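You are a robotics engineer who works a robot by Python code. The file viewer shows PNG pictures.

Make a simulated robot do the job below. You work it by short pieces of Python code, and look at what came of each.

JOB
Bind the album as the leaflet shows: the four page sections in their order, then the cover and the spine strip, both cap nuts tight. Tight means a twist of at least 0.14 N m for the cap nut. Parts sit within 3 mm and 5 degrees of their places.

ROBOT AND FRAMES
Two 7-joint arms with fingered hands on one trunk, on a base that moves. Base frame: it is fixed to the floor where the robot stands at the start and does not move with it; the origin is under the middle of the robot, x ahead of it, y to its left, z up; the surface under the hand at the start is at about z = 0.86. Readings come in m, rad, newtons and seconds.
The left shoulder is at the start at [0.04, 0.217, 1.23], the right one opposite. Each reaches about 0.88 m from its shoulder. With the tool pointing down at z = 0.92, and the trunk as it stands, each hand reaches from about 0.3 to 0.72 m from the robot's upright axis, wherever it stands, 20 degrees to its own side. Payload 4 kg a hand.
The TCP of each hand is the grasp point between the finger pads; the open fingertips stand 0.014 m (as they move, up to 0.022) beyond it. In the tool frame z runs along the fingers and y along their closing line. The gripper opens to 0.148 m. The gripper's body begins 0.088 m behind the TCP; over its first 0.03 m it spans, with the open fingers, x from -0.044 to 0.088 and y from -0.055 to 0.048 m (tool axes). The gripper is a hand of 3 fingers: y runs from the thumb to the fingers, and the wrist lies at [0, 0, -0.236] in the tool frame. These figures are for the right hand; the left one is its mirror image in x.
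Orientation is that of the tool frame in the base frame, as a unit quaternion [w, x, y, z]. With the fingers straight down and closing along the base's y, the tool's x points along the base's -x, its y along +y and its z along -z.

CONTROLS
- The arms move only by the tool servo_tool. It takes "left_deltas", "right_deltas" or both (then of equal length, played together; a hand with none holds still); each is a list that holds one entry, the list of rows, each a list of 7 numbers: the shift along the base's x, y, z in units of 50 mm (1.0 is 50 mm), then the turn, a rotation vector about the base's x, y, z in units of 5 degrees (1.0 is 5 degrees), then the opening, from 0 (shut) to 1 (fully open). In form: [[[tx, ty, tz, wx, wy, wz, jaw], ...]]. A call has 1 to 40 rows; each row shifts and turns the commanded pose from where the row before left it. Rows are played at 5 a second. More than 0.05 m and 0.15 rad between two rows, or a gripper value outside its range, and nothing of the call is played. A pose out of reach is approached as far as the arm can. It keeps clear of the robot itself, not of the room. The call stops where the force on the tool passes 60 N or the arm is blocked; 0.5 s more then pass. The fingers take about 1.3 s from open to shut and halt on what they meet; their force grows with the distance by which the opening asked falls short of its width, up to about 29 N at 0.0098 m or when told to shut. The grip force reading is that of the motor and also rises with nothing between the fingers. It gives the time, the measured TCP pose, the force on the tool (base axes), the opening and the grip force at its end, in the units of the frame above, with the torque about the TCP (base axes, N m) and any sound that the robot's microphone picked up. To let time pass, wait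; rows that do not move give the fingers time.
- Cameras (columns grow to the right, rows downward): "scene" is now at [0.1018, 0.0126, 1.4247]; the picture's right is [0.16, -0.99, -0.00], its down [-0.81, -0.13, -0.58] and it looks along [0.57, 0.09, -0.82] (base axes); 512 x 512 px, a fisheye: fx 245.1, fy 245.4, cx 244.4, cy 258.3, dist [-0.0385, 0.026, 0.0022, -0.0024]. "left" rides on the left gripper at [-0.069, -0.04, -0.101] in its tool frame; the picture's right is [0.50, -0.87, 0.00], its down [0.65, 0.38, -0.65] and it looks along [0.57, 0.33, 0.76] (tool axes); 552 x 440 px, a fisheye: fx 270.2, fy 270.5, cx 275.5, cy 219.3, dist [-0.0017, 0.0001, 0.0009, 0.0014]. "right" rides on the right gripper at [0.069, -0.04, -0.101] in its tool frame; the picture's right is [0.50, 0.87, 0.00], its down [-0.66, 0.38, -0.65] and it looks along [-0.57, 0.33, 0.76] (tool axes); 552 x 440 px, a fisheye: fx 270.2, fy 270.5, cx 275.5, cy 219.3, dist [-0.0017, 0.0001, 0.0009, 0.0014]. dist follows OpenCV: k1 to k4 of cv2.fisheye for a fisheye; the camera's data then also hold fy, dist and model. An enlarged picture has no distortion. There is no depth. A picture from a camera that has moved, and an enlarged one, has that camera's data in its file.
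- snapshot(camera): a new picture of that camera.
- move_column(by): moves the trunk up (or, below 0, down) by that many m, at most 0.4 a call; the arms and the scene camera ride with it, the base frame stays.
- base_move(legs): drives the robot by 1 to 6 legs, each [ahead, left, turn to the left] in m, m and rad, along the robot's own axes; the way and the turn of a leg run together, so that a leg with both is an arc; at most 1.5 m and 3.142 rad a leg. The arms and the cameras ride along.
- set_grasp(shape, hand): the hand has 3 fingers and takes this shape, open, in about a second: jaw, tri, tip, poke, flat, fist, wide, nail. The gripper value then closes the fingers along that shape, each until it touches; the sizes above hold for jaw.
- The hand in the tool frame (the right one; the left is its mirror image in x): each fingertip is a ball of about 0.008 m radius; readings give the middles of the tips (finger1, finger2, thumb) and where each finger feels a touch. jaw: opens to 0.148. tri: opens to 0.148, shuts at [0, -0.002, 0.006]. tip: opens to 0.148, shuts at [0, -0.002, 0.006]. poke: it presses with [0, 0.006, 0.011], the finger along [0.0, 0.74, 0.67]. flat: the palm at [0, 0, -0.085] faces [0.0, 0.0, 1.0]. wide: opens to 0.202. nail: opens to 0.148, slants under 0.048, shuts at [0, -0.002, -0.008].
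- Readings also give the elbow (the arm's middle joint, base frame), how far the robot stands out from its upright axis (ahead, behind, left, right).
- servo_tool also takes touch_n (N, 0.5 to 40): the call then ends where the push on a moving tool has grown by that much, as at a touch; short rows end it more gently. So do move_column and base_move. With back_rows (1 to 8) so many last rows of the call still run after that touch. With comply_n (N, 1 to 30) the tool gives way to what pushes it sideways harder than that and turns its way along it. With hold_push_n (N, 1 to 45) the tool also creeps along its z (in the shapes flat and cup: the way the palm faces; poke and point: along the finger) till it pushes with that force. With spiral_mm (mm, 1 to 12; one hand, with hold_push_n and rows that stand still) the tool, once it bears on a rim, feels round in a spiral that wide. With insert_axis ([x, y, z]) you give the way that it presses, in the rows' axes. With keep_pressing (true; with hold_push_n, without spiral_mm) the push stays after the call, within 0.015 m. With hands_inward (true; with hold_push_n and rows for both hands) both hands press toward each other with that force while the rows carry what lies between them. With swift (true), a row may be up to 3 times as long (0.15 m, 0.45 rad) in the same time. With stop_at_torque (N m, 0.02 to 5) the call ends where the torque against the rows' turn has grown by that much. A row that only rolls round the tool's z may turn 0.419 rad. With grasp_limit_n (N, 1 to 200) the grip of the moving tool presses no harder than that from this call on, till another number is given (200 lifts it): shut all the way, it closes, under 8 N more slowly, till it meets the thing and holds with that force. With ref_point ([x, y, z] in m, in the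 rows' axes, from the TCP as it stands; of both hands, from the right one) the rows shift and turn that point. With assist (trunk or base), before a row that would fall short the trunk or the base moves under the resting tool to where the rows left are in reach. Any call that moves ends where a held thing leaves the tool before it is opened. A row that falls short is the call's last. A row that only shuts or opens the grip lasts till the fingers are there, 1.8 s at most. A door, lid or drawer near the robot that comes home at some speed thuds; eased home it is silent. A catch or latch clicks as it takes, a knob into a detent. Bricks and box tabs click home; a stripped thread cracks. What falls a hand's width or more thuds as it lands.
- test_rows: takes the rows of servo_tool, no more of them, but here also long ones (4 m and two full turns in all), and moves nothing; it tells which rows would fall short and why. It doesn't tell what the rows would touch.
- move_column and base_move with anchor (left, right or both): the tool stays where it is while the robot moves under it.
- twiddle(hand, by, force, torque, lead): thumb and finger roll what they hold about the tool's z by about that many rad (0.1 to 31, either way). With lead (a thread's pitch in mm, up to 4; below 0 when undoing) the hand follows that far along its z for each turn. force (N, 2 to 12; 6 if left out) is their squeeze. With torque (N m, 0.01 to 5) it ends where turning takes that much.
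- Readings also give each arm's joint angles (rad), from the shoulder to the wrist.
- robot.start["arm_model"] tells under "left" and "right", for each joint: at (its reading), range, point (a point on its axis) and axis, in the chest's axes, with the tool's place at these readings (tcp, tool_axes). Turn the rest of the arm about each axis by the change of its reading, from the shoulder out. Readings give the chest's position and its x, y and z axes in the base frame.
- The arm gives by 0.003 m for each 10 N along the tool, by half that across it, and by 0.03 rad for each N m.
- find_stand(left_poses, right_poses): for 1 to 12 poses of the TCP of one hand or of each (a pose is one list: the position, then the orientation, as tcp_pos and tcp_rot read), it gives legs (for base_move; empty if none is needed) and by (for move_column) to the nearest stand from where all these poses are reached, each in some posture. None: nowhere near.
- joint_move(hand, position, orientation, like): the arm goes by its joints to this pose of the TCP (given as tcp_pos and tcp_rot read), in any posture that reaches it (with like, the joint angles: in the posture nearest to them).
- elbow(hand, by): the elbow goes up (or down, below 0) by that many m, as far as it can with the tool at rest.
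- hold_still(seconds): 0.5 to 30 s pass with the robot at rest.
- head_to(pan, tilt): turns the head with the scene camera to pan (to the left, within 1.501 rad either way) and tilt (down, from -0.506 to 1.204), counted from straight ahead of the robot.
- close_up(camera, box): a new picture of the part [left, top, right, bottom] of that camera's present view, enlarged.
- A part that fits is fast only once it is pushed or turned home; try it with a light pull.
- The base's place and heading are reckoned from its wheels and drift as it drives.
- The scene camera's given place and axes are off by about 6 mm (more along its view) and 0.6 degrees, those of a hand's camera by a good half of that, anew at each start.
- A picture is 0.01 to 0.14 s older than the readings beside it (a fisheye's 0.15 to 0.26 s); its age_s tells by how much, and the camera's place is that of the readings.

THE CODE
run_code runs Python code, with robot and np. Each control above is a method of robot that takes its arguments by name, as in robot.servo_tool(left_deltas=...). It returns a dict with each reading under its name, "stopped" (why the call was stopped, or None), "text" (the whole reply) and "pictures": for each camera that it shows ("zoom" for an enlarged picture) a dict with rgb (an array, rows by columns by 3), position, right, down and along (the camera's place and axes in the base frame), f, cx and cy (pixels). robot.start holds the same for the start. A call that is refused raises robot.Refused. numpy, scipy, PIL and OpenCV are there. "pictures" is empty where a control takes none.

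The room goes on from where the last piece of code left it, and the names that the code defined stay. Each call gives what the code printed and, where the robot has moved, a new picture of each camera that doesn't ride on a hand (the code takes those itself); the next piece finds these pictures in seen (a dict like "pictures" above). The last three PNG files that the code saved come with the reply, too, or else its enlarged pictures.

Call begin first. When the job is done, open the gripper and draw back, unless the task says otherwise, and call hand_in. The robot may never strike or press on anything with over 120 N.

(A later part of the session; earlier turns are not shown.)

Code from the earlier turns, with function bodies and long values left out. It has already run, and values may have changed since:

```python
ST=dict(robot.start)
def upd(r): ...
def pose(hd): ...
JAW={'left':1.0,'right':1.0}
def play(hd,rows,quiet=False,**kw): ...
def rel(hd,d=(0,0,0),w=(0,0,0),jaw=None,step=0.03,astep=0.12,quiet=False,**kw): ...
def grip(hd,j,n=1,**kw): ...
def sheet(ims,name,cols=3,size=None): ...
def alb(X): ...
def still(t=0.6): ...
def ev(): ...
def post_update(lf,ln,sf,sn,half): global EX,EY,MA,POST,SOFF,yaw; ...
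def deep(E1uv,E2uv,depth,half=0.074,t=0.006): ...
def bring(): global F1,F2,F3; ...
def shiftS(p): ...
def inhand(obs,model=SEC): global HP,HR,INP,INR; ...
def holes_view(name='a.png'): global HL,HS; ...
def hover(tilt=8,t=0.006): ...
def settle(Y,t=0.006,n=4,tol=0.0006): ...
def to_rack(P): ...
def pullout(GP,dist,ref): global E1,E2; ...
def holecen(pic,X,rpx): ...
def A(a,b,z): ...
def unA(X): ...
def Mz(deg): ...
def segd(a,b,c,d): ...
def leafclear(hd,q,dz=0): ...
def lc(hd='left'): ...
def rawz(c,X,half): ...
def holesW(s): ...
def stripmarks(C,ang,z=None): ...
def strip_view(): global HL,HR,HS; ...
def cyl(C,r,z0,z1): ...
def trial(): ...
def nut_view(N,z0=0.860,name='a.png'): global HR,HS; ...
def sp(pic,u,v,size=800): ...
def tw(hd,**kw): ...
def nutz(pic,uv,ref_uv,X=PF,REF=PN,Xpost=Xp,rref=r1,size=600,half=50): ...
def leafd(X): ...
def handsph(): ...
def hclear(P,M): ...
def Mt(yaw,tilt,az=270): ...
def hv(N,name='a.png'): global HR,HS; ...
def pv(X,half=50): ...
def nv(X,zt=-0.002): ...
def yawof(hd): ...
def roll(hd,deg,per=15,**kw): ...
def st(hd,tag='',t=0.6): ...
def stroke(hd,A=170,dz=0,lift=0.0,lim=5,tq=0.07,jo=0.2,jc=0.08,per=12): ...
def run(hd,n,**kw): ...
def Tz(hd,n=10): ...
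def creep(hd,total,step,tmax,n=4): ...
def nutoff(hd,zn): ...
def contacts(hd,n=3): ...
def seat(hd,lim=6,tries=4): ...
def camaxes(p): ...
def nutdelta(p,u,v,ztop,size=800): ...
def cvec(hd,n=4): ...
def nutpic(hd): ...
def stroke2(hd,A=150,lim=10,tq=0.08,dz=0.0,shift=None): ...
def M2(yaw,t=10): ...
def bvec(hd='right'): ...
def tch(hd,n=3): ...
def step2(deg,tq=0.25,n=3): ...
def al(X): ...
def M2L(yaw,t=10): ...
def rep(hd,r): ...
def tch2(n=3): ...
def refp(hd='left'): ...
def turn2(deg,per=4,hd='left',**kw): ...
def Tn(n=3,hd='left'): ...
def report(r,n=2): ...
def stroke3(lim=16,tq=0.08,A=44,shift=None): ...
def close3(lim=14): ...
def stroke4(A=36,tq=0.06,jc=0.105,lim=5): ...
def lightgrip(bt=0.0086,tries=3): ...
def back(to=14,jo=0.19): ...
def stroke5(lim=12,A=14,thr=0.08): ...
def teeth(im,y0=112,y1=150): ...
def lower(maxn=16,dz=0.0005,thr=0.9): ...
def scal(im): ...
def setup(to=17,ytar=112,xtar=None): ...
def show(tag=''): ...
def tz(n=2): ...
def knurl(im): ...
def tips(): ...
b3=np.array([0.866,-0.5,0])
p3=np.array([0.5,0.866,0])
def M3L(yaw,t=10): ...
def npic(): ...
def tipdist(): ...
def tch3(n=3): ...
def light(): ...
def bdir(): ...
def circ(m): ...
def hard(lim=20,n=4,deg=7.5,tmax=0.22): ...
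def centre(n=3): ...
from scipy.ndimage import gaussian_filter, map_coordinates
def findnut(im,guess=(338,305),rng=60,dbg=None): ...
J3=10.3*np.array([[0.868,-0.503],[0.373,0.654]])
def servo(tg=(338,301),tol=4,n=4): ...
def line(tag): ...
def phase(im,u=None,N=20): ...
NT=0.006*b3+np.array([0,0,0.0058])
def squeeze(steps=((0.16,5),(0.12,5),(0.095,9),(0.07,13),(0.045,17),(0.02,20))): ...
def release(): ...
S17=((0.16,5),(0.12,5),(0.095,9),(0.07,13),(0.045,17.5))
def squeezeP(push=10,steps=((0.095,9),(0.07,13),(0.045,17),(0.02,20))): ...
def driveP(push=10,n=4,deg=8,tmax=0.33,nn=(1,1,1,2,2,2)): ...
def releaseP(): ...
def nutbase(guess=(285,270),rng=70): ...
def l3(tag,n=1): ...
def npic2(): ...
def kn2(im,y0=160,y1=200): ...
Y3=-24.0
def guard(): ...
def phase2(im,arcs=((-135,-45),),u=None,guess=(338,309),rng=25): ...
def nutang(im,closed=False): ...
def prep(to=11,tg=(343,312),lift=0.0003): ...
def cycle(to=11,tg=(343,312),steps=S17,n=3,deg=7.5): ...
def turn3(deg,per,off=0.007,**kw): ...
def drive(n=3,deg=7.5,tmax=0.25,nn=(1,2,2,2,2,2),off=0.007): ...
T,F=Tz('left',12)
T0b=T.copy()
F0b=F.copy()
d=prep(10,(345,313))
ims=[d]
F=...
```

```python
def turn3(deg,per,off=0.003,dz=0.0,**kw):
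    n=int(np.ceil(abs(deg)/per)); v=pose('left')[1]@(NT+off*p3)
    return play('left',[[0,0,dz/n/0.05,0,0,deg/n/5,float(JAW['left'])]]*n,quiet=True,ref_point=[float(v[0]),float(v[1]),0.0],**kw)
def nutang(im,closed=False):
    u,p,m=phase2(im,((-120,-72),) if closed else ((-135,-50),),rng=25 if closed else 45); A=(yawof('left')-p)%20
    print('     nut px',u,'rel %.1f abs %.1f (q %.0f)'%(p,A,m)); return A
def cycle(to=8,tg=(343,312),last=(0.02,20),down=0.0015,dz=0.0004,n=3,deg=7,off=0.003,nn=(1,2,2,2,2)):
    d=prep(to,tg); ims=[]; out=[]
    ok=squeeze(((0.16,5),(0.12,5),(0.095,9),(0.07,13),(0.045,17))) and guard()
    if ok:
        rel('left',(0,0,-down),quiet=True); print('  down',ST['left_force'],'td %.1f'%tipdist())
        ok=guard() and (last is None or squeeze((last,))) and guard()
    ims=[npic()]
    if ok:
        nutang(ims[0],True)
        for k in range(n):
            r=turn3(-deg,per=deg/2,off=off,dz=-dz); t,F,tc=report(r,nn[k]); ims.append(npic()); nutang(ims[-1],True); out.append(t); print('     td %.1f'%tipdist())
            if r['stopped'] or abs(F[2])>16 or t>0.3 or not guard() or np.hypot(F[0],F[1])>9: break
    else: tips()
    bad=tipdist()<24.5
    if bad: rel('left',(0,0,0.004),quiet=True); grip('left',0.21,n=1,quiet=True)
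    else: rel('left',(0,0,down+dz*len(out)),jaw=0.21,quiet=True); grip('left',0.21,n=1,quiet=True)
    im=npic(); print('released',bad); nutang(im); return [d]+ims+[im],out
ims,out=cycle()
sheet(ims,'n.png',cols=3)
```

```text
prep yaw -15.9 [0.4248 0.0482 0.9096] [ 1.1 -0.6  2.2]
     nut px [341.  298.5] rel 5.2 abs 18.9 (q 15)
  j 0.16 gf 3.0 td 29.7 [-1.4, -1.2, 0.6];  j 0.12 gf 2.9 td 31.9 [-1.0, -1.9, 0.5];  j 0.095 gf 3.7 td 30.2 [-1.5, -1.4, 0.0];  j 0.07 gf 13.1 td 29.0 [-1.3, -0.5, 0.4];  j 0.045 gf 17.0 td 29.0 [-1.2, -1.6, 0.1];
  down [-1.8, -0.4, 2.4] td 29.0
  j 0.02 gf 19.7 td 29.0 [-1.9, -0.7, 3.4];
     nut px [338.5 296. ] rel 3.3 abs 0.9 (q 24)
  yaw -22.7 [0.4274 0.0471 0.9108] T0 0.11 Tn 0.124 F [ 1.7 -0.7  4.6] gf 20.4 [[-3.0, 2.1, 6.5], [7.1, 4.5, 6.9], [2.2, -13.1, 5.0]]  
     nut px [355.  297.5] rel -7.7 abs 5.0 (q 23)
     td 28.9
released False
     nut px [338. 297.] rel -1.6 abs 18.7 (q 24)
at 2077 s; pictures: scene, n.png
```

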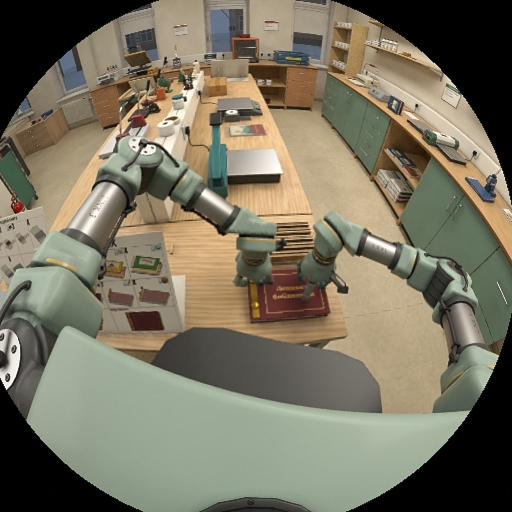

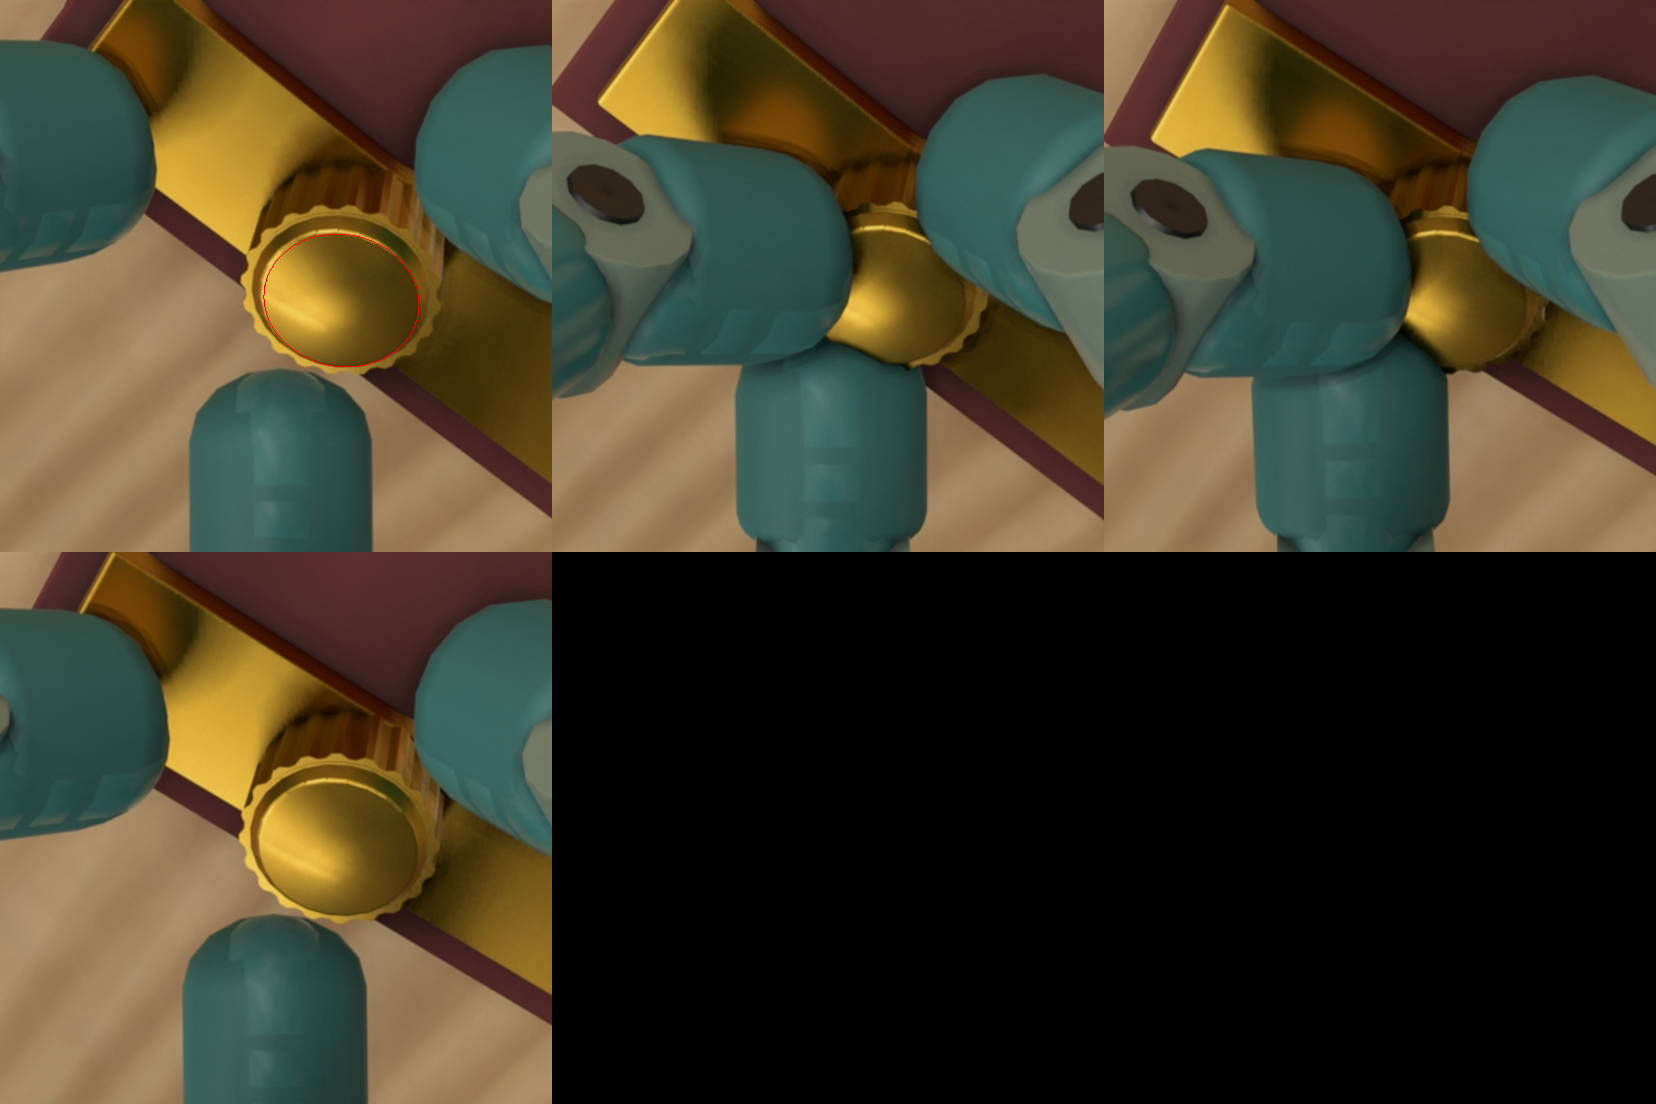

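```python
def quick(tag,n=1):
    t,F=Tn(n); tp=np.array(ST['left_fingertips'])*1e3; im=npic(); u,p,m=phase2(im,((-120,-72),),rng=30)
    print('  %s yaw %.1f T %.3f Fb %.1f Fp %.1f Fz %.1f gf %.0f td %.1f a2 %.0f px %s abs %.1f q%.0f'%(tag,yawof('left'),t,F@bdir(),F@np.cross([0,0,-1],bdir()),F[2],ST['left_finger_force'],tipdist(),np.degrees(np.arctan2(tp[1,1],tp[1,0])),u,(yawof('left')-p)%20,m))
    return t,F,im
def guard(amax=52):
    t=np.array(ST['left_fingertips']); a=np.degrees(np.arctan2(t[1,1],t[1,0])); return tipdist()>24.5 and a<amax and np.hypot(t[2,0],t[2,1])>0.013
def letgo(back=0.0,up=0.0015):
    bad=tipdist()<24.5
    if bad: rel('left',-back*bdir()+np.array([0,0,up+0.003]),quiet=True); grip('left',0.21,n=1,quiet=True)
    else: rel('left',-back*bdir()+np.array([0,0,up]),jaw=0.21,quiet=True); grip('left',0.21,n=1,quiet=True)
    im=npic(); print('released',bad); nutang(im); return im
d=prep(6,(343,310)); ims=[d]; bk=0; up=0.0015
if squeeze(((0.16,5),(0.12,5),(0.095,9),(0.07,13),(0.045,17))) and guard():
    rel('left',(0,0,-0.0015),quiet=True)
    if squeeze(((0.02,20),)) and guard():
        t,F,im=quick('start'); ims.append(im)
        for k in range(4):
            rel('left',0.001*bdir()+np.array([0,0,-0.0003]),quiet=True); bk+=0.001; up+=0.0003; t,F,im=quick('shift',2); ims.append(im)
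            if not guard() or abs(F@bdir())>8: break
        for k in range(3):
            if not guard(): break
            turn3(-5,2.5,off=0.004,dz=-0.0003); up+=0.0003; t,F,im=quick('turn',2); ims.append(im)
ims.append(letgo(bk,up)); st('right')
sheet(ims,'n.png',cols=5,size=360)
```

```text
prep yaw -18.2 [0.4281 0.0462 0.91  ] [-0.   0.1  0.6]
     nut px [345.5 310.5] rel 4.4 abs 17.4 (q 30)
  j 0.16 gf 3.0 td 31.9 [-0.3, 0.7, -0.4];  j 0.12 gf 3.2 td 31.9 [-0.8, -0.6, -0.4];  j 0.095 gf 5.7 td 31.1 [-1.8, 0.0, -0.5];  j 0.07 gf 9.3 td 31.1 [-2.4, 0.4, -0.3];  j 0.045 gf 12.2 td 31.1 [-0.8, -0.7, 0.8];
  j 0.02 gf 19.9 td 28.3 [0.6, 0.4, 5.0];
  start yaw -18.1 T 0.031 Fb -0.3 Fp 0.6 Fz 5.5 gf 20 td 28.3 a2 47 px [365.  310.5] abs 17.7 q0
  shift yaw -18.1 T -0.026 Fb -1.5 Fp 1.2 Fz 6.9 gf 20 td 28.3 a2 47 px [363.5 309. ] abs 18.2 q3
  shift yaw -18.1 T 0.015 Fb -3.0 Fp 1.4 Fz 5.9 gf 20 td 27.9 a2 47 px [368. 306.] abs 0.9 q5
  shift yaw -18.0 T 0.009 Fb -4.6 Fp 1.1 Fz 6.3 gf 20 td 27.9 a2 47 px [365. 306.] abs 19.3 q4
  shift yaw -18.0 T 0.024 Fb -5.2 Fp 2.1 Fz 8.1 gf 20 td 27.9 a2 47 px [363.5 306. ] abs 19.2 q5
  turn yaw -22.6 T 0.077 Fb -5.5 Fp 1.8 Fz 6.1 gf 20 td 27.4 a2 47 px [368. 315.] abs 14.1 q3
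  turn yaw -28.0 T 0.086 Fb -3.4 Fp 0.6 Fz 12.0 gf 20 td 24.6 a2 52 px [362. 309.] abs 2.4 q0
released False
     nut px [342.5 316.5] rel -5.2 abs 17.1 (q 18)
 p [ 0.4021 -0.1226  0.9058] yaw 4.7 F [-1.25, -0.71, 27.45] Tz 0.08 w 0.0505 gf 0.0 touch [(33.2, 15.3), (33.0, 15.2), (35.6, 14.7)] j7 1.998
at 2107 s; pictures: scene, n.png
```

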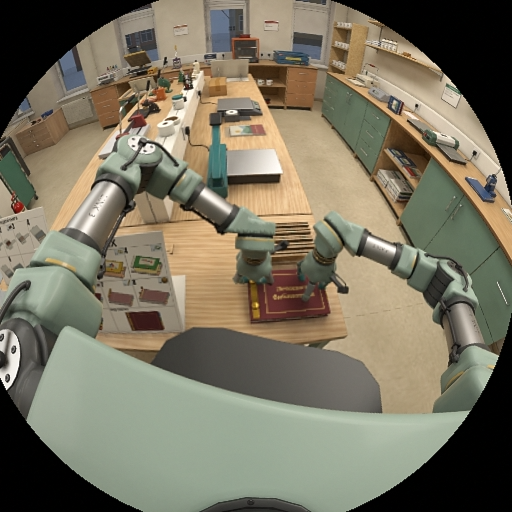

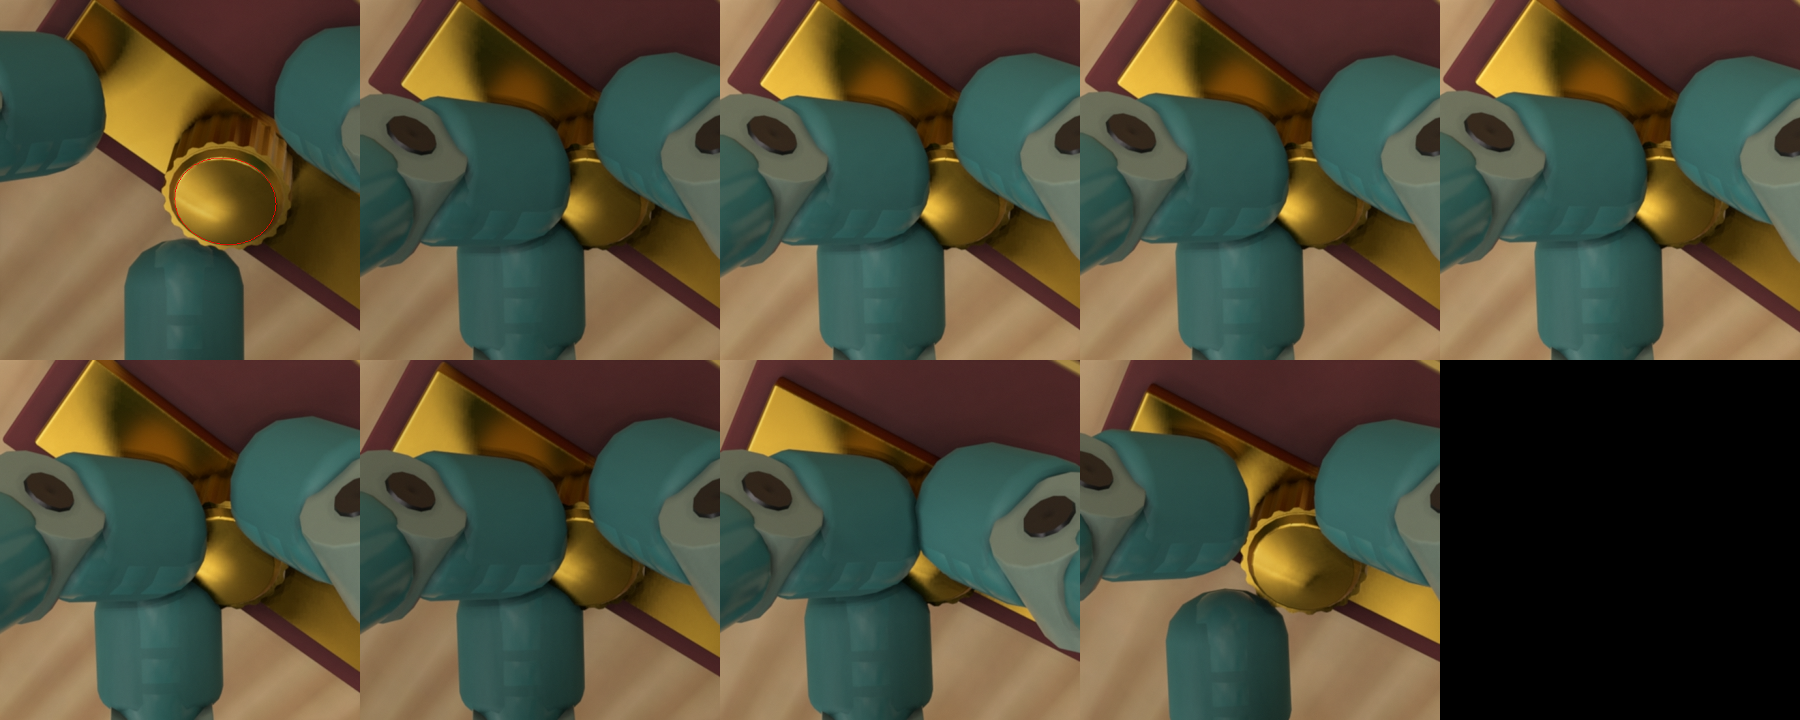

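```python
import io,contextlib
def servo(tg=(338,301),tol=4,n=4):
    for k in range(n):
        im=npic(); d=im.copy(); u=findnut(im,dbg=d); e=np.linalg.solve(J3,u-np.array(tg))
        if np.linalg.norm(u-np.array(tg))<tol or k==n-1: break
        v=pose('left')[1]@(e[0]*b3+e[1]*p3)*1e-3; v[2]=0; rel('left',np.clip(v,-0.004,0.004)*0.75,quiet=True); robot.hold_still(seconds=0.5)
    return d
def prep(to=8,tg=(333,305),fmax=1.6):
    grip('left',0.21,n=1,quiet=True)
    if Tz('left',1)[1][2]>0.5: rel('left',(0,0,0.0018),quiet=True)
    turn2(Y3+to-yawof('left'),per=6)
    with contextlib.redirect_stdout(io.StringIO()):
        servo((tg[0],tg[1]-9),tol=6,n=3); lower(22,dz=0.0004,thr=0.7)
        for rep_ in range(2):
            for k in range(4):
                T,F=Tz('left',1)
                if F[2]<fmax: break
                rel('left',(0,0,0.0003),quiet=True)
            d=servo(tg,tol=3.6,n=5)
    T,F=Tz('left',1); print('prep yaw %.1f'%yawof('left'),pose('left')[0].round(4),F.round(1)); nutang(npic()); return d
def trial(to=8,tg=(333,305),last=((0.02,20),),down=0.001,dz=0.0003,n=4,deg=5.5,off=0.003,nn=1):
    d=prep(to,tg); ims=[d]; up=down; out=[]
    if squeeze(((0.16,5),(0.12,5),(0.095,9),(0.07,13),(0.045,17))) and guard():
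        if down: rel('left',(0,0,-down),quiet=True)
        if squeeze(last) and guard():
            t,F,im=quick('start'); ims.append(im)
            for k in range(n):
                r=turn3(-deg,deg/2,off=off,dz=-dz); up+=dz; t0=ST['left_wrist_torque'][2]; t,F,im=quick('turn T0 %.2f'%t0,nn); ims.append(im); out.append(t)
                if not guard() or r['stopped'] or t>0.3: break
    ims.append(letgo(0,max(up,0.001))); return ims,out
ims,out=trial()
sheet(ims,'n.png',cols=4,size=440)
```

```text
prep yaw -15.8 [0.4265 0.0461 0.912 ] [ 0.4 -0.3  0.8]
     nut px [336.5 304.5] rel 7.3 abs 16.9 (q 10)
  j 0.16 gf 0.0 td 33.3 [-0.8, 1.9, 0.1];  j 0.12 gf 3.0 td 30.4 [-1.6, 0.6, 0.0];  j 0.095 gf 4.1 td 30.1 [-0.9, 1.4, -0.2];  j 0.07 gf 9.2 td 30.2 [-0.7, 0.9, 0.2];  j 0.045 gf 16.4 td 28.3 [-0.8, 0.3, 2.8];
  j 0.02 gf 19.6 td 25.1 [0.7, 2.4, 9.5];
released False
     nut px [329. 306.] rel 6.5 abs 17.7 (q 30)
at 2126 s; pictures: scene, n.png
```

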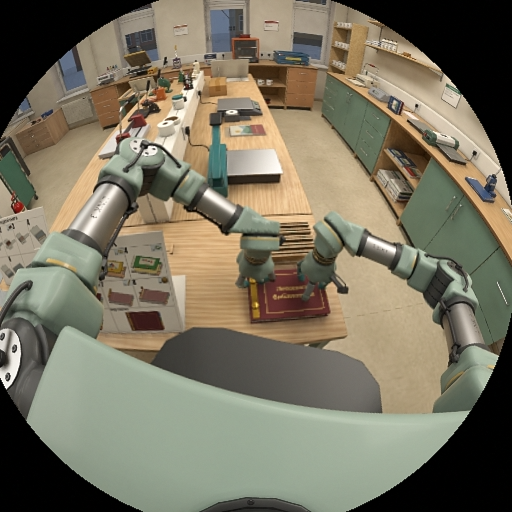

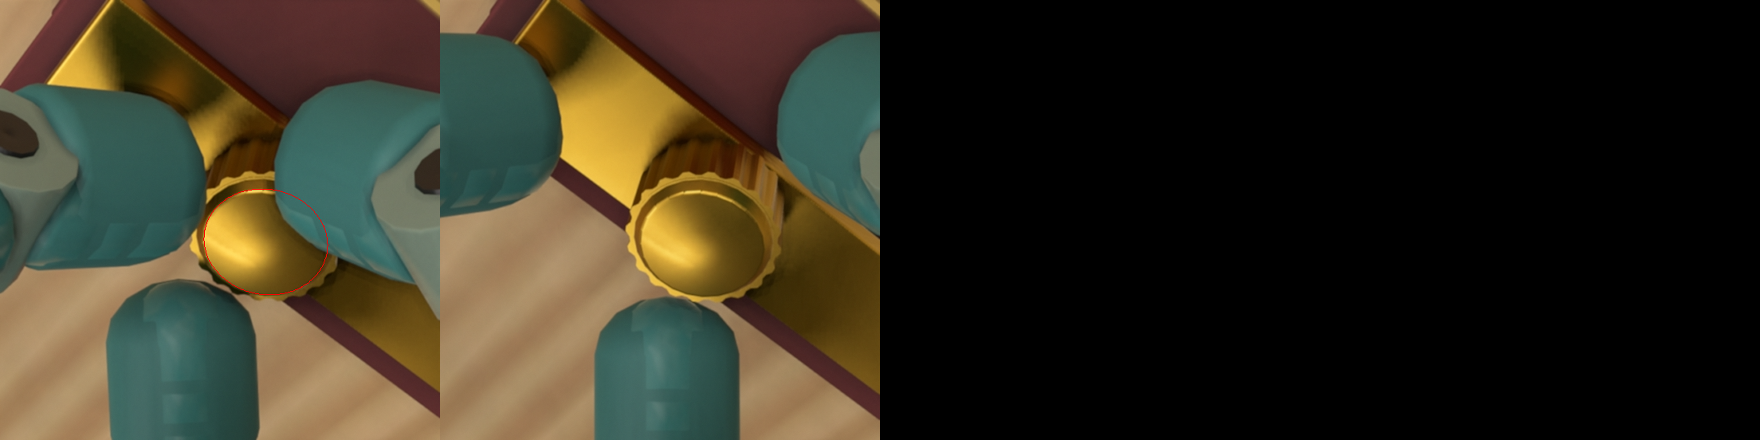

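```python
_prep=prep
def prep(to=8,tg=(333,305),fmax=1.6):
    grip('left',0.24,n=1,quiet=True,grasp_limit_n=8); grip('left',0.21,n=1,quiet=True); still(0.5)
    assert tipdist()>39, tipdist()
    return _prep(to,tg,fmax)
def letgo(back=0.0,up=0.0015):
    bad=tipdist()<25.5
    if bad: rel('left',-back*bdir()+np.array([0,0,up+0.003]),quiet=True)
    elif up>0.0016 or back: rel('left',-back*bdir()+np.array([0,0,up-0.001]),quiet=True)
    grip('left',0.235,n=1,quiet=True); still(0.5)
    im=npic(); print('released',bad); nutang(im); return im
ims,out=trial()
sheet(ims,'n.png',cols=4,size=440)
```

```text
prep yaw -16.3 [0.425  0.0461 0.9089] [ 0.4 -0.2 -0.3]
     nut px [333.5 307.5] rel 6.6 abs 17.1 (q 31)
  j 0.16 gf 3.3 td 31.2 [-1.0, 0.8, -0.1];  j 0.12 gf 3.1 td 31.2 [-1.3, 0.1, -0.2];  j 0.095 gf 9.5 td 30.0 [-2.1, -0.6, -0.9];  j 0.07 gf 12.9 td 30.0 [-3.7, -0.3, 0.3];  j 0.045 gf 11.8 td 28.2 [-1.5, 0.3, 1.6];
  j 0.02 gf 20.1 td 28.1 [-2.4, -0.3, 2.0];
  start yaw -16.2 T 0.026 Fb 1.5 Fp -0.5 Fz 1.8 gf 20 td 27.9 a2 31 px [345.5 304.5] abs 11.1 q16
  turn T0 0.06 yaw -21.2 T 0.104 Fb -0.4 Fp -1.0 Fz 2.1 gf 19 td 28.0 a2 26 px [344.  301.5] abs 8.7 q27
  turn T0 0.01 yaw -27.0 T -0.009 Fb 4.8 Fp 0.6 Fz 3.7 gf 20 td 25.0 a2 25 px [315.5 279. ] abs 7.0 q27
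  turn T0 0.09 yaw -32.6 T 0.094 Fb 5.2 Fp 1.1 Fz 9.3 gf 20 td 17.7 a2 23 px [345.5 279. ] abs 14.3 q1
released True
     nut px [315.5 280.5] rel 8.2 abs 19.2 (q 36)
at 2158 s; pictures: scene, n.png
```

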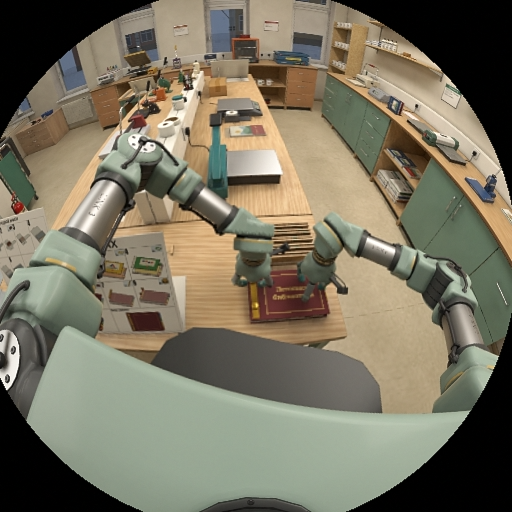

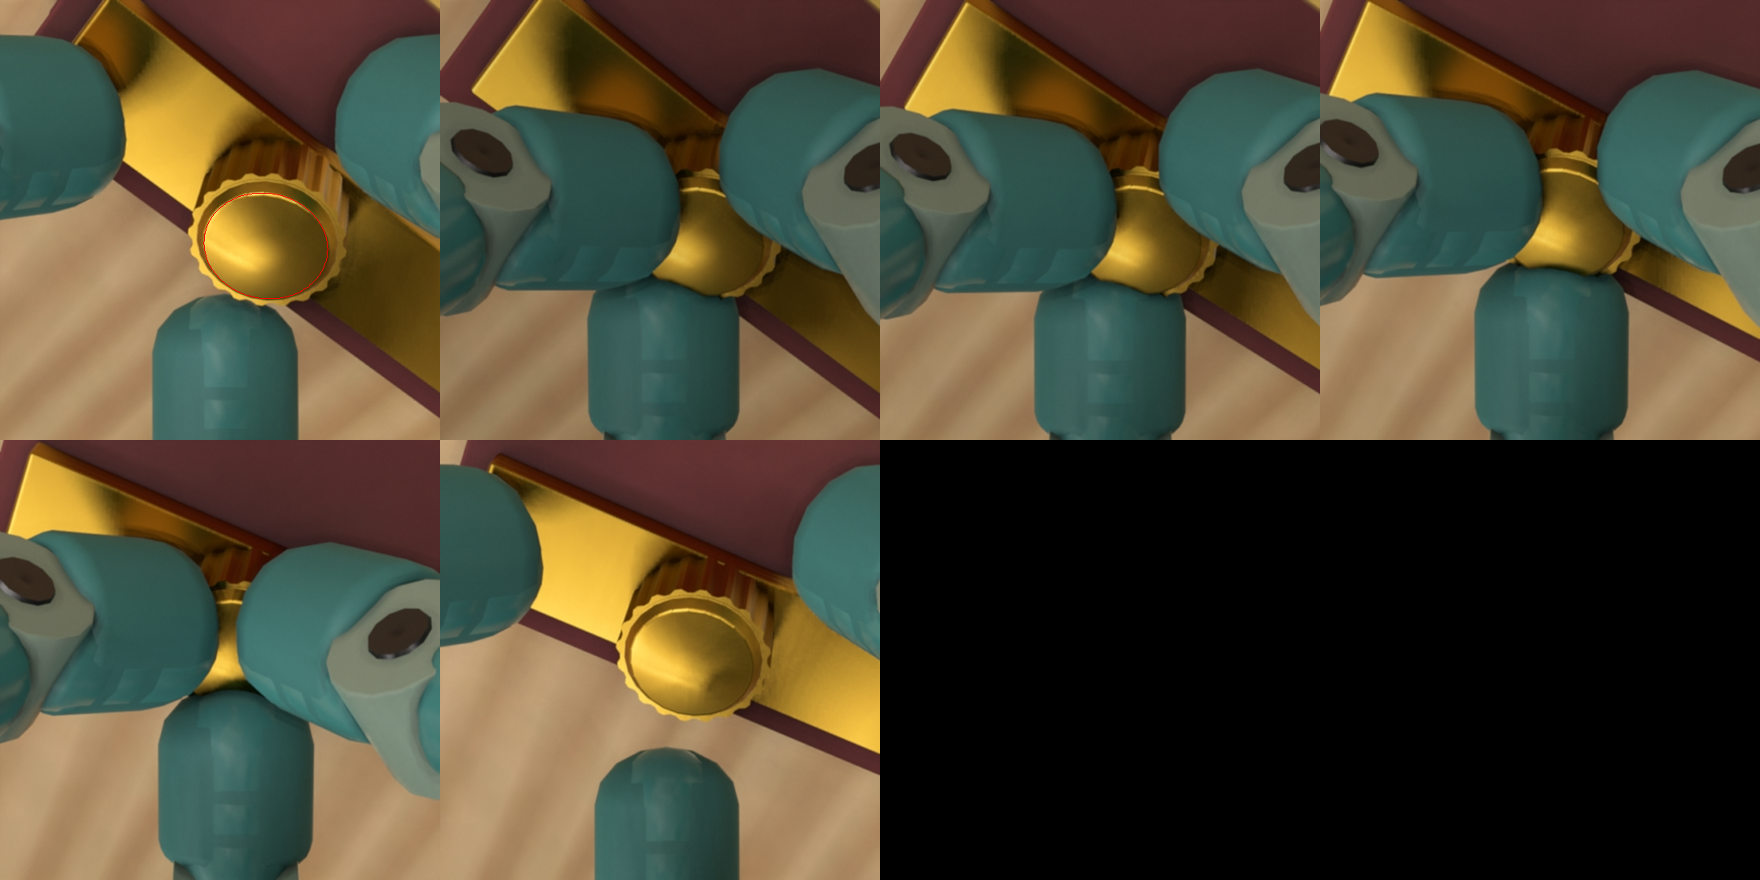

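```python
def fine(to=5,tg=(337,309),last=((0.02,20),),down=0.001,deg=1.5,n=12,off=0.0,nn=3,dz=0.0001,tmax=0.22):
    d=prep(to,tg); ims=[d]; up=down; out=[]
    if squeeze(((0.16,5),(0.12,5),(0.095,9),(0.07,13),(0.045,17))) and guard():
        if down: rel('left',(0,0,-down),quiet=True)
        if (not last or squeeze(last)) and guard():
            t,F,im=quick('start',2); ims.append(im)
            for k in range(n):
                dg=3 if k==0 else deg
                r=turn3(-dg,dg,off=off,dz=-dz); up+=dz; t0=ST['left_wrist_torque'][2]; t,F,im=quick('turn T0 %.2f'%t0,nn); ims.append(im); out.append(t)
                if not guard(48) or r['stopped'] or t>tmax or tipdist()<25.8 or (max(out)>0.09 and t<max(out)-0.07): break
    ims.append(letgo(0,max(up,0.001))); return ims,out
ims,out=fine()
sheet(ims[:1]+ims[1:-1][-8:]+ims[-1:],'n.png',cols=5,size=360)
```

```text
prep yaw -18.9 [0.4268 0.046  0.9093] [ 0.1 -0.1 -0. ]
     nut px [339.5 312. ] rel 3.7 abs 17.4 (q 27)
  j 0.16 gf 3.1 td 30.8 [-0.9, 0.7, 0.5];  j 0.12 gf 3.0 td 30.8 [-1.0, 0.8, 0.0];  j 0.095 gf 6.3 td 30.5 [-1.5, -0.1, -0.1];  j 0.07 gf 9.6 td 30.5 [-2.3, 0.7, 1.4];  j 0.045 gf 11.7 td 29.7 [-0.5, 0.4, 1.7];
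  j 0.02 gf 19.9 td 30.2 [2.3, 1.5, 3.2];
  start yaw -19.1 T -0.015 Fb -1.5 Fp 0.4 Fz 4.1 gf 20 td 29.5 a2 40 px [365.  307.5] abs 14.3 q5
  turn T0 -0.02 yaw -21.8 T 0.042 Fb -1.4 Fp 0.8 Fz 4.3 gf 20 td 29.2 a2 36 px [365. 303.] abs 13.2 q10
  turn T0 0.02 yaw -23.2 T 0.023 Fb -0.9 Fp 0.3 Fz 3.4 gf 18 td 29.4 a2 38 px [365.  304.5] abs 12.0 q10
  turn T0 0.06 yaw -24.8 T 0.043 Fb -1.8 Fp -0.3 Fz 2.3 gf 21 td 28.3 a2 38 px [362. 318.] abs 8.8 q7
  turn T0 0.05 yaw -26.4 T 0.034 Fb -2.1 Fp -0.3 Fz 4.3 gf 20 td 28.3 a2 38 px [359.  319.5] abs 6.6 q7
  turn T0 0.07 yaw -27.8 T 0.087 Fb -0.6 Fp -0.3 Fz 2.7 gf 20 td 28.0 a2 34 px [350.  313.5] abs 4.1 q23
  turn T0 0.11 yaw -29.1 T 0.105 Fb -1.7 Fp -0.8 Fz 4.0 gf 20 td 28.0 a2 34 px [348.5 313.5] abs 2.7 q24
  turn T0 0.11 yaw -30.8 T 0.132 Fb -2.0 Fp -0.0 Fz 4.4 gf 19 td 28.6 a2 34 px [356. 318.] abs 2.7 q6
  turn T0 0.14 yaw -32.1 T 0.120 Fb -2.6 Fp -0.4 Fz 4.5 gf 20 td 27.0 a2 33 px [356.  319.5] abs 19.5 q4
  turn T0 0.11 yaw -33.4 T 0.153 Fb -2.4 Fp 0.4 Fz 4.9 gf 20 td 27.0 a2 33 px [356. 321.] abs 15.5 q3
  turn T0 0.17 yaw -35.2 T 0.137 Fb -0.8 Fp 0.4 Fz 5.0 gf 20 td 28.5 a2 32 px [354.5 319.5] abs 11.5 q6
  turn T0 0.02 yaw -37.0 T 0.084 Fb 4.7 Fp -1.5 Fz 15.3 gf 19 td 19.4 a2 18 px [344. 279.] abs 10.9 q0
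released True
     nut px [312.5 285. ] rel 3.1 abs 19.9 (q 32)
at 2217 s; pictures: scene, n.png
```

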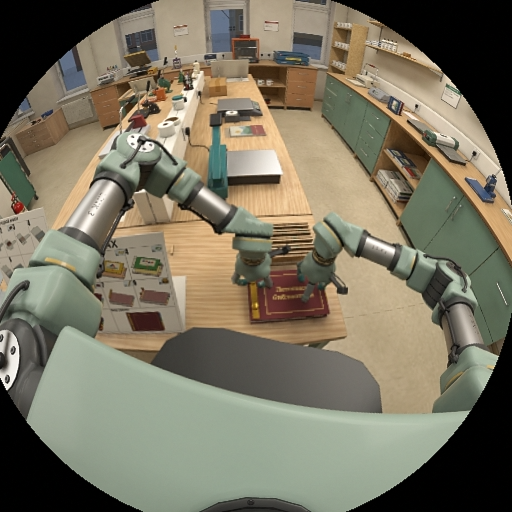

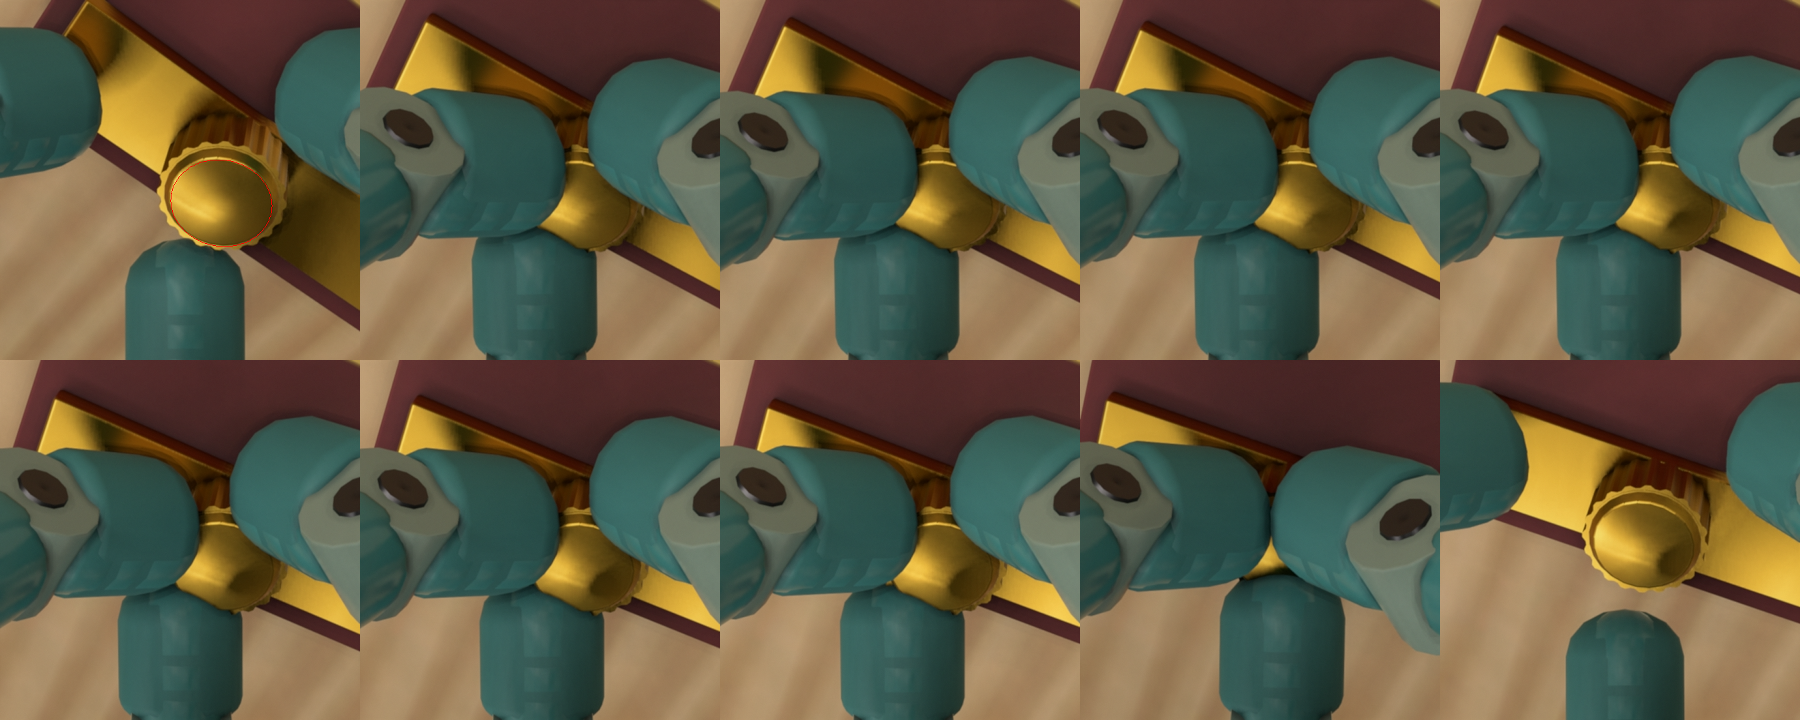

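```python
ims,out=fine(to=11,tg=(343,312),deg=2,n=11,nn=2,last=((0.02,19),),down=0.0008)
sheet(ims[:1]+ims[1:-1][-8:]+ims[-1:],'n.png',cols=5,size=360)
```

```text
prep yaw -13.0 [0.4262 0.0472 0.9093] [ 0.1 -0.1  0.2]
     nut px [342.5 315. ] rel -9.5 abs 16.5 (q 28)
  j 0.16 gf 4.5 td 31.9 [-1.7, 0.3, 0.6];  j 0.12 gf 5.3 td 30.9 [-2.5, 0.3, 0.1];  j 0.095 gf 8.8 td 30.6 [-2.6, -0.5, 0.9];  j 0.07 gf 12.9 td 30.3 [-2.9, -0.5, 1.2];  j 0.045 gf 16.9 td 29.4 [-1.5, 0.4, 1.8];
  j 0.02 gf 19.3 td 29.4 [-2.0, -0.4, 3.5];
  start yaw -13.0 T 0.026 Fb 1.7 Fp 0.6 Fz 3.9 gf 19 td 29.7 a2 30 px [359.  304.5] abs 1.0 q6
  turn T0 0.07 yaw -15.8 T 0.068 Fb 1.5 Fp 0.9 Fz 4.5 gf 19 td 28.1 a2 24 px [359. 300.] abs 17.7 q8
  turn T0 0.09 yaw -17.7 T 0.112 Fb 1.9 Fp 0.7 Fz 4.3 gf 18 td 28.1 a2 24 px [356.  301.5] abs 9.5 q13
  turn T0 0.09 yaw -19.6 T 0.108 Fb 1.8 Fp 1.1 Fz 5.0 gf 19 td 27.8 a2 23 px [359. 300.] abs 9.5 q20
  turn T0 0.09 yaw -21.7 T 0.150 Fb 1.8 Fp 2.3 Fz 5.7 gf 19 td 27.6 a2 23 px [362. 300.] abs 8.8 q19
  turn T0 0.13 yaw -23.6 T 0.164 Fb 2.0 Fp 1.1 Fz 7.2 gf 19 td 27.8 a2 21 px [363.5 300. ] abs 7.9 q18
  turn T0 0.16 yaw -25.9 T 0.133 Fb 2.0 Fp 0.0 Fz 4.9 gf 19 td 28.7 a2 24 px [336.5 304.5] abs 9.9 q17
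  turn T0 0.12 yaw -27.7 T 0.098 Fb 2.2 Fp -1.2 Fz 5.3 gf 19 td 28.1 a2 24 px [351.5 307.5] abs 5.8 q14
  turn T0 0.12 yaw -29.7 T 0.115 Fb 1.7 Fp -1.7 Fz 4.6 gf 19 td 28.7 a2 23 px [330.5 309. ] abs 12.6 q8
  turn T0 0.07 yaw -31.9 T 0.035 Fb 5.3 Fp 0.4 Fz 7.4 gf 19 td 26.6 a2 28 px [318.5 292.5] abs 4.3 q22
released False
     nut px [309.5 264. ] rel 9.5 abs 18.6 (q 13)
at 2264 s; pictures: scene, n.png
```

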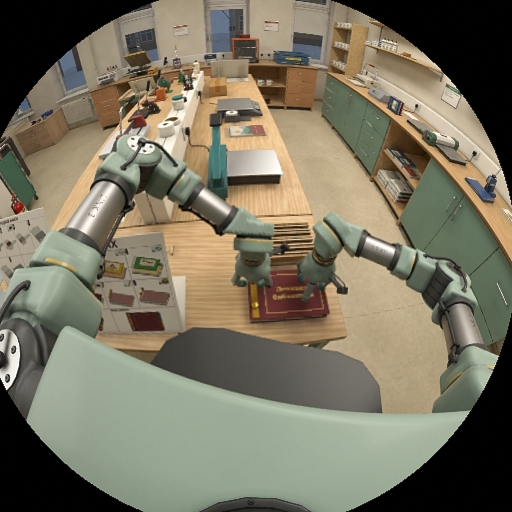

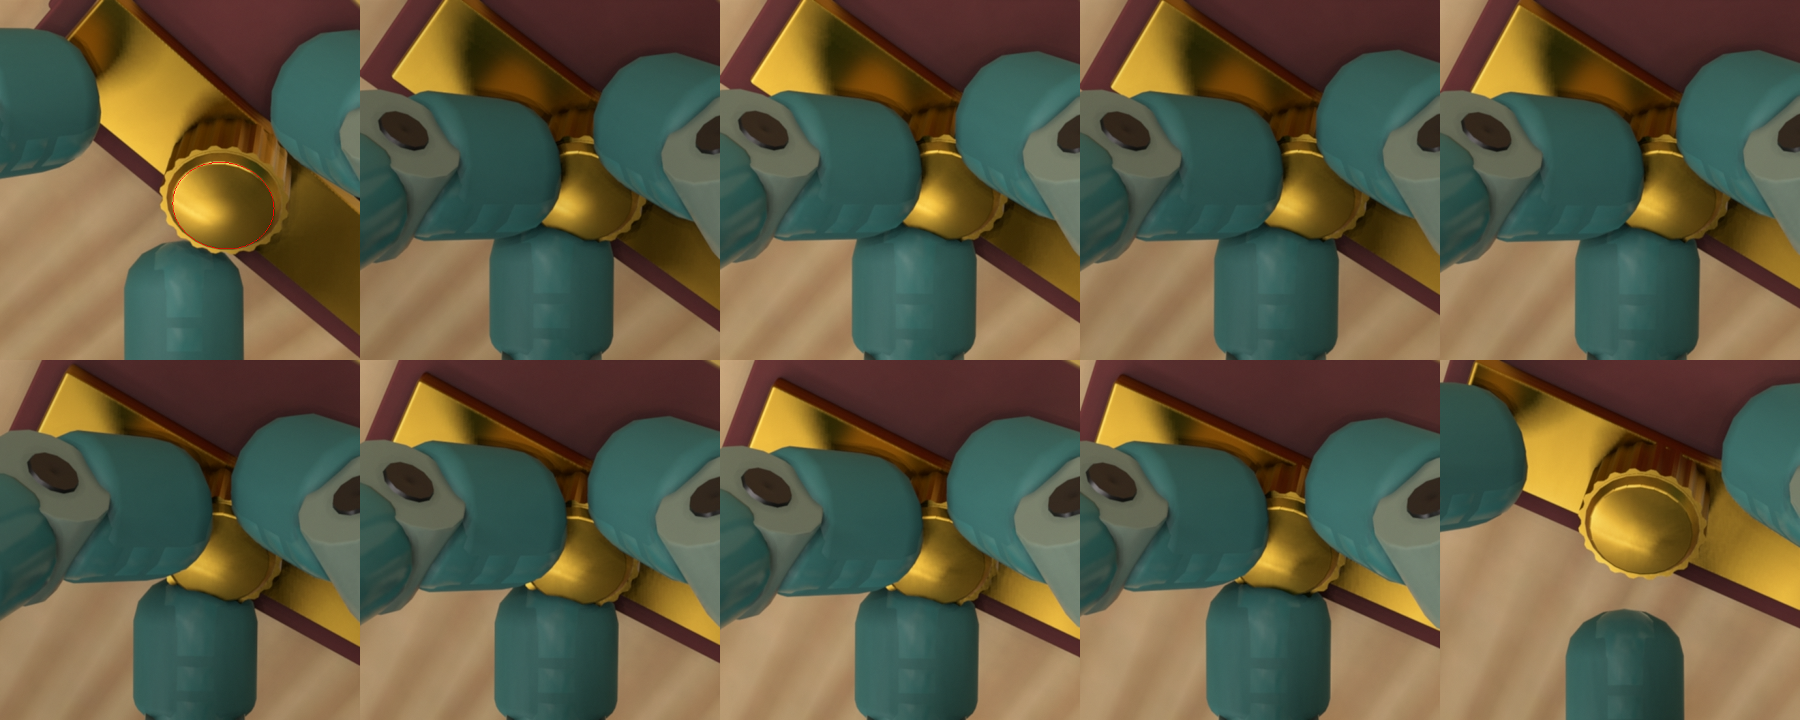

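```python
def quick(tag,n=1):
    C=[];T=[];Fs=[]
    for i in range(n):
        r=upd(robot.hold_still(seconds=0.5)); tc=r.get('left_touch') or [None]*3
        C.append([np.nan if c is None else c[2]*1e3 for c in tc]); T.append(ST['left_wrist_torque']); Fs.append(ST['left_mean force'])
    T=np.mean(T,0);F=np.mean(Fs,0); t=T[2]-T0b[2]-np.cross(np.array(refp('left')),F-F0b)[2]
    tp=np.array(ST['left_fingertips'])*1e3; im=npic(); u=findnut(im,(340,305),30)
    print('  %s yaw %.1f T %.3f Fb %.1f Fp %.1f Fz %.1f gf %.0f td %.1f a2 %.0f px %s cz %s'%(tag,yawof('left')-Y3,t,F@bdir(),F@np.cross([0,0,-1],bdir()),F[2],ST['left_finger_force'],tipdist(),np.degrees(np.arctan2(tp[1,1],tp[1,0])),u,np.mean(C,0).round(1)))
    return t,F,im
def ramp(to=11,tg=(343,312),plan=((6,19),(3,24),(3,28),(3,28),(3,28),(3,28)),down=0.0005,off=0.0,nn=1,tmax=0.24):
    d=prep(to,tg); ims=[d]; out=[]
    if squeeze(((0.16,5),(0.12,5),(0.095,9),(0.07,13),(0.045,17))) and guard():
        if down: rel('left',(0,0,-down),quiet=True)
        if squeeze(((0.02,plan[0][1]),)) and guard():
            for dg,lim in plan:
                r=turn3(-dg,3,off=off,grasp_limit_n=lim); t0=ST['left_wrist_torque'][2]; t,F,im=quick('T0 %.2f'%t0,nn); ims.append(im); out.append(t)
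                if not guard(55) or r['stopped'] or t>tmax or (max(out)>0.09 and t<max(out)-0.09): break
    ims.append(letgo(0,0.001)); return ims,out
ims,out=ramp()
sheet(ims,'n.png',cols=4,size=440)
```

```text
prep yaw -13.3 [0.4294 0.0472 0.9098] [-0.4 -0.2  0.8]
     nut px [344.  316.5] rel -7.5 abs 14.3 (q 19)
  j 0.16 gf 3.0 td 30.9 [-0.4, -1.1, -0.2];  j 0.12 gf 4.8 td 30.9 [-2.6, -2.4, 0.9];  j 0.095 gf 9.5 td 29.9 [-2.0, -1.6, 1.5];  j 0.07 gf 13.0 td 30.5 [-3.5, -1.4, 0.4];  j 0.045 gf 17.0 td 30.5 [-1.9, -2.1, 0.8];
  j 0.02 gf 19.2 td 29.5 [-2.6, -0.7, 2.0];
  T0 0.06 yaw 5.2 T 0.045 Fb 1.3 Fp -0.6 Fz 2.2 gf 19 td 28.6 a2 27 px [359.5 303.5] cz [7.3 4.7 4.7]
  T0 0.09 yaw 2.2 T 0.134 Fb 1.2 Fp -1.0 Fz 2.8 gf 24 td 28.2 a2 22 px [361. 305.] cz [8.2 4.7 4.6]
  T0 0.17 yaw -0.8 T 0.174 Fb 1.3 Fp -0.9 Fz 2.3 gf 28 td 26.2 a2 22 px [358. 305.] cz [8.  4.3 5.4]
  T0 0.18 yaw -3.7 T 0.212 Fb 1.4 Fp -1.2 Fz 1.8 gf 28 td 26.6 a2 22 px [337. 311.] cz [5.9 4.  4.5]
  T0 0.21 yaw -6.7 T 0.195 Fb 1.0 Fp -2.7 Fz 1.3 gf 28 td 26.6 a2 22 px [353.5 311. ] cz [5.5 4.3 4. ]
  T0 0.21 yaw -9.9 T 0.180 Fb 1.4 Fp -3.8 Fz 1.3 gf 28 td 26.6 a2 22 px [334. 311.] cz [3.8 4.4 3.8]
released False
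     nut px [336.5 309. ] rel -3.8 abs 9.9 (q 25)
at 2301 s; pictures: scene, n.png
```

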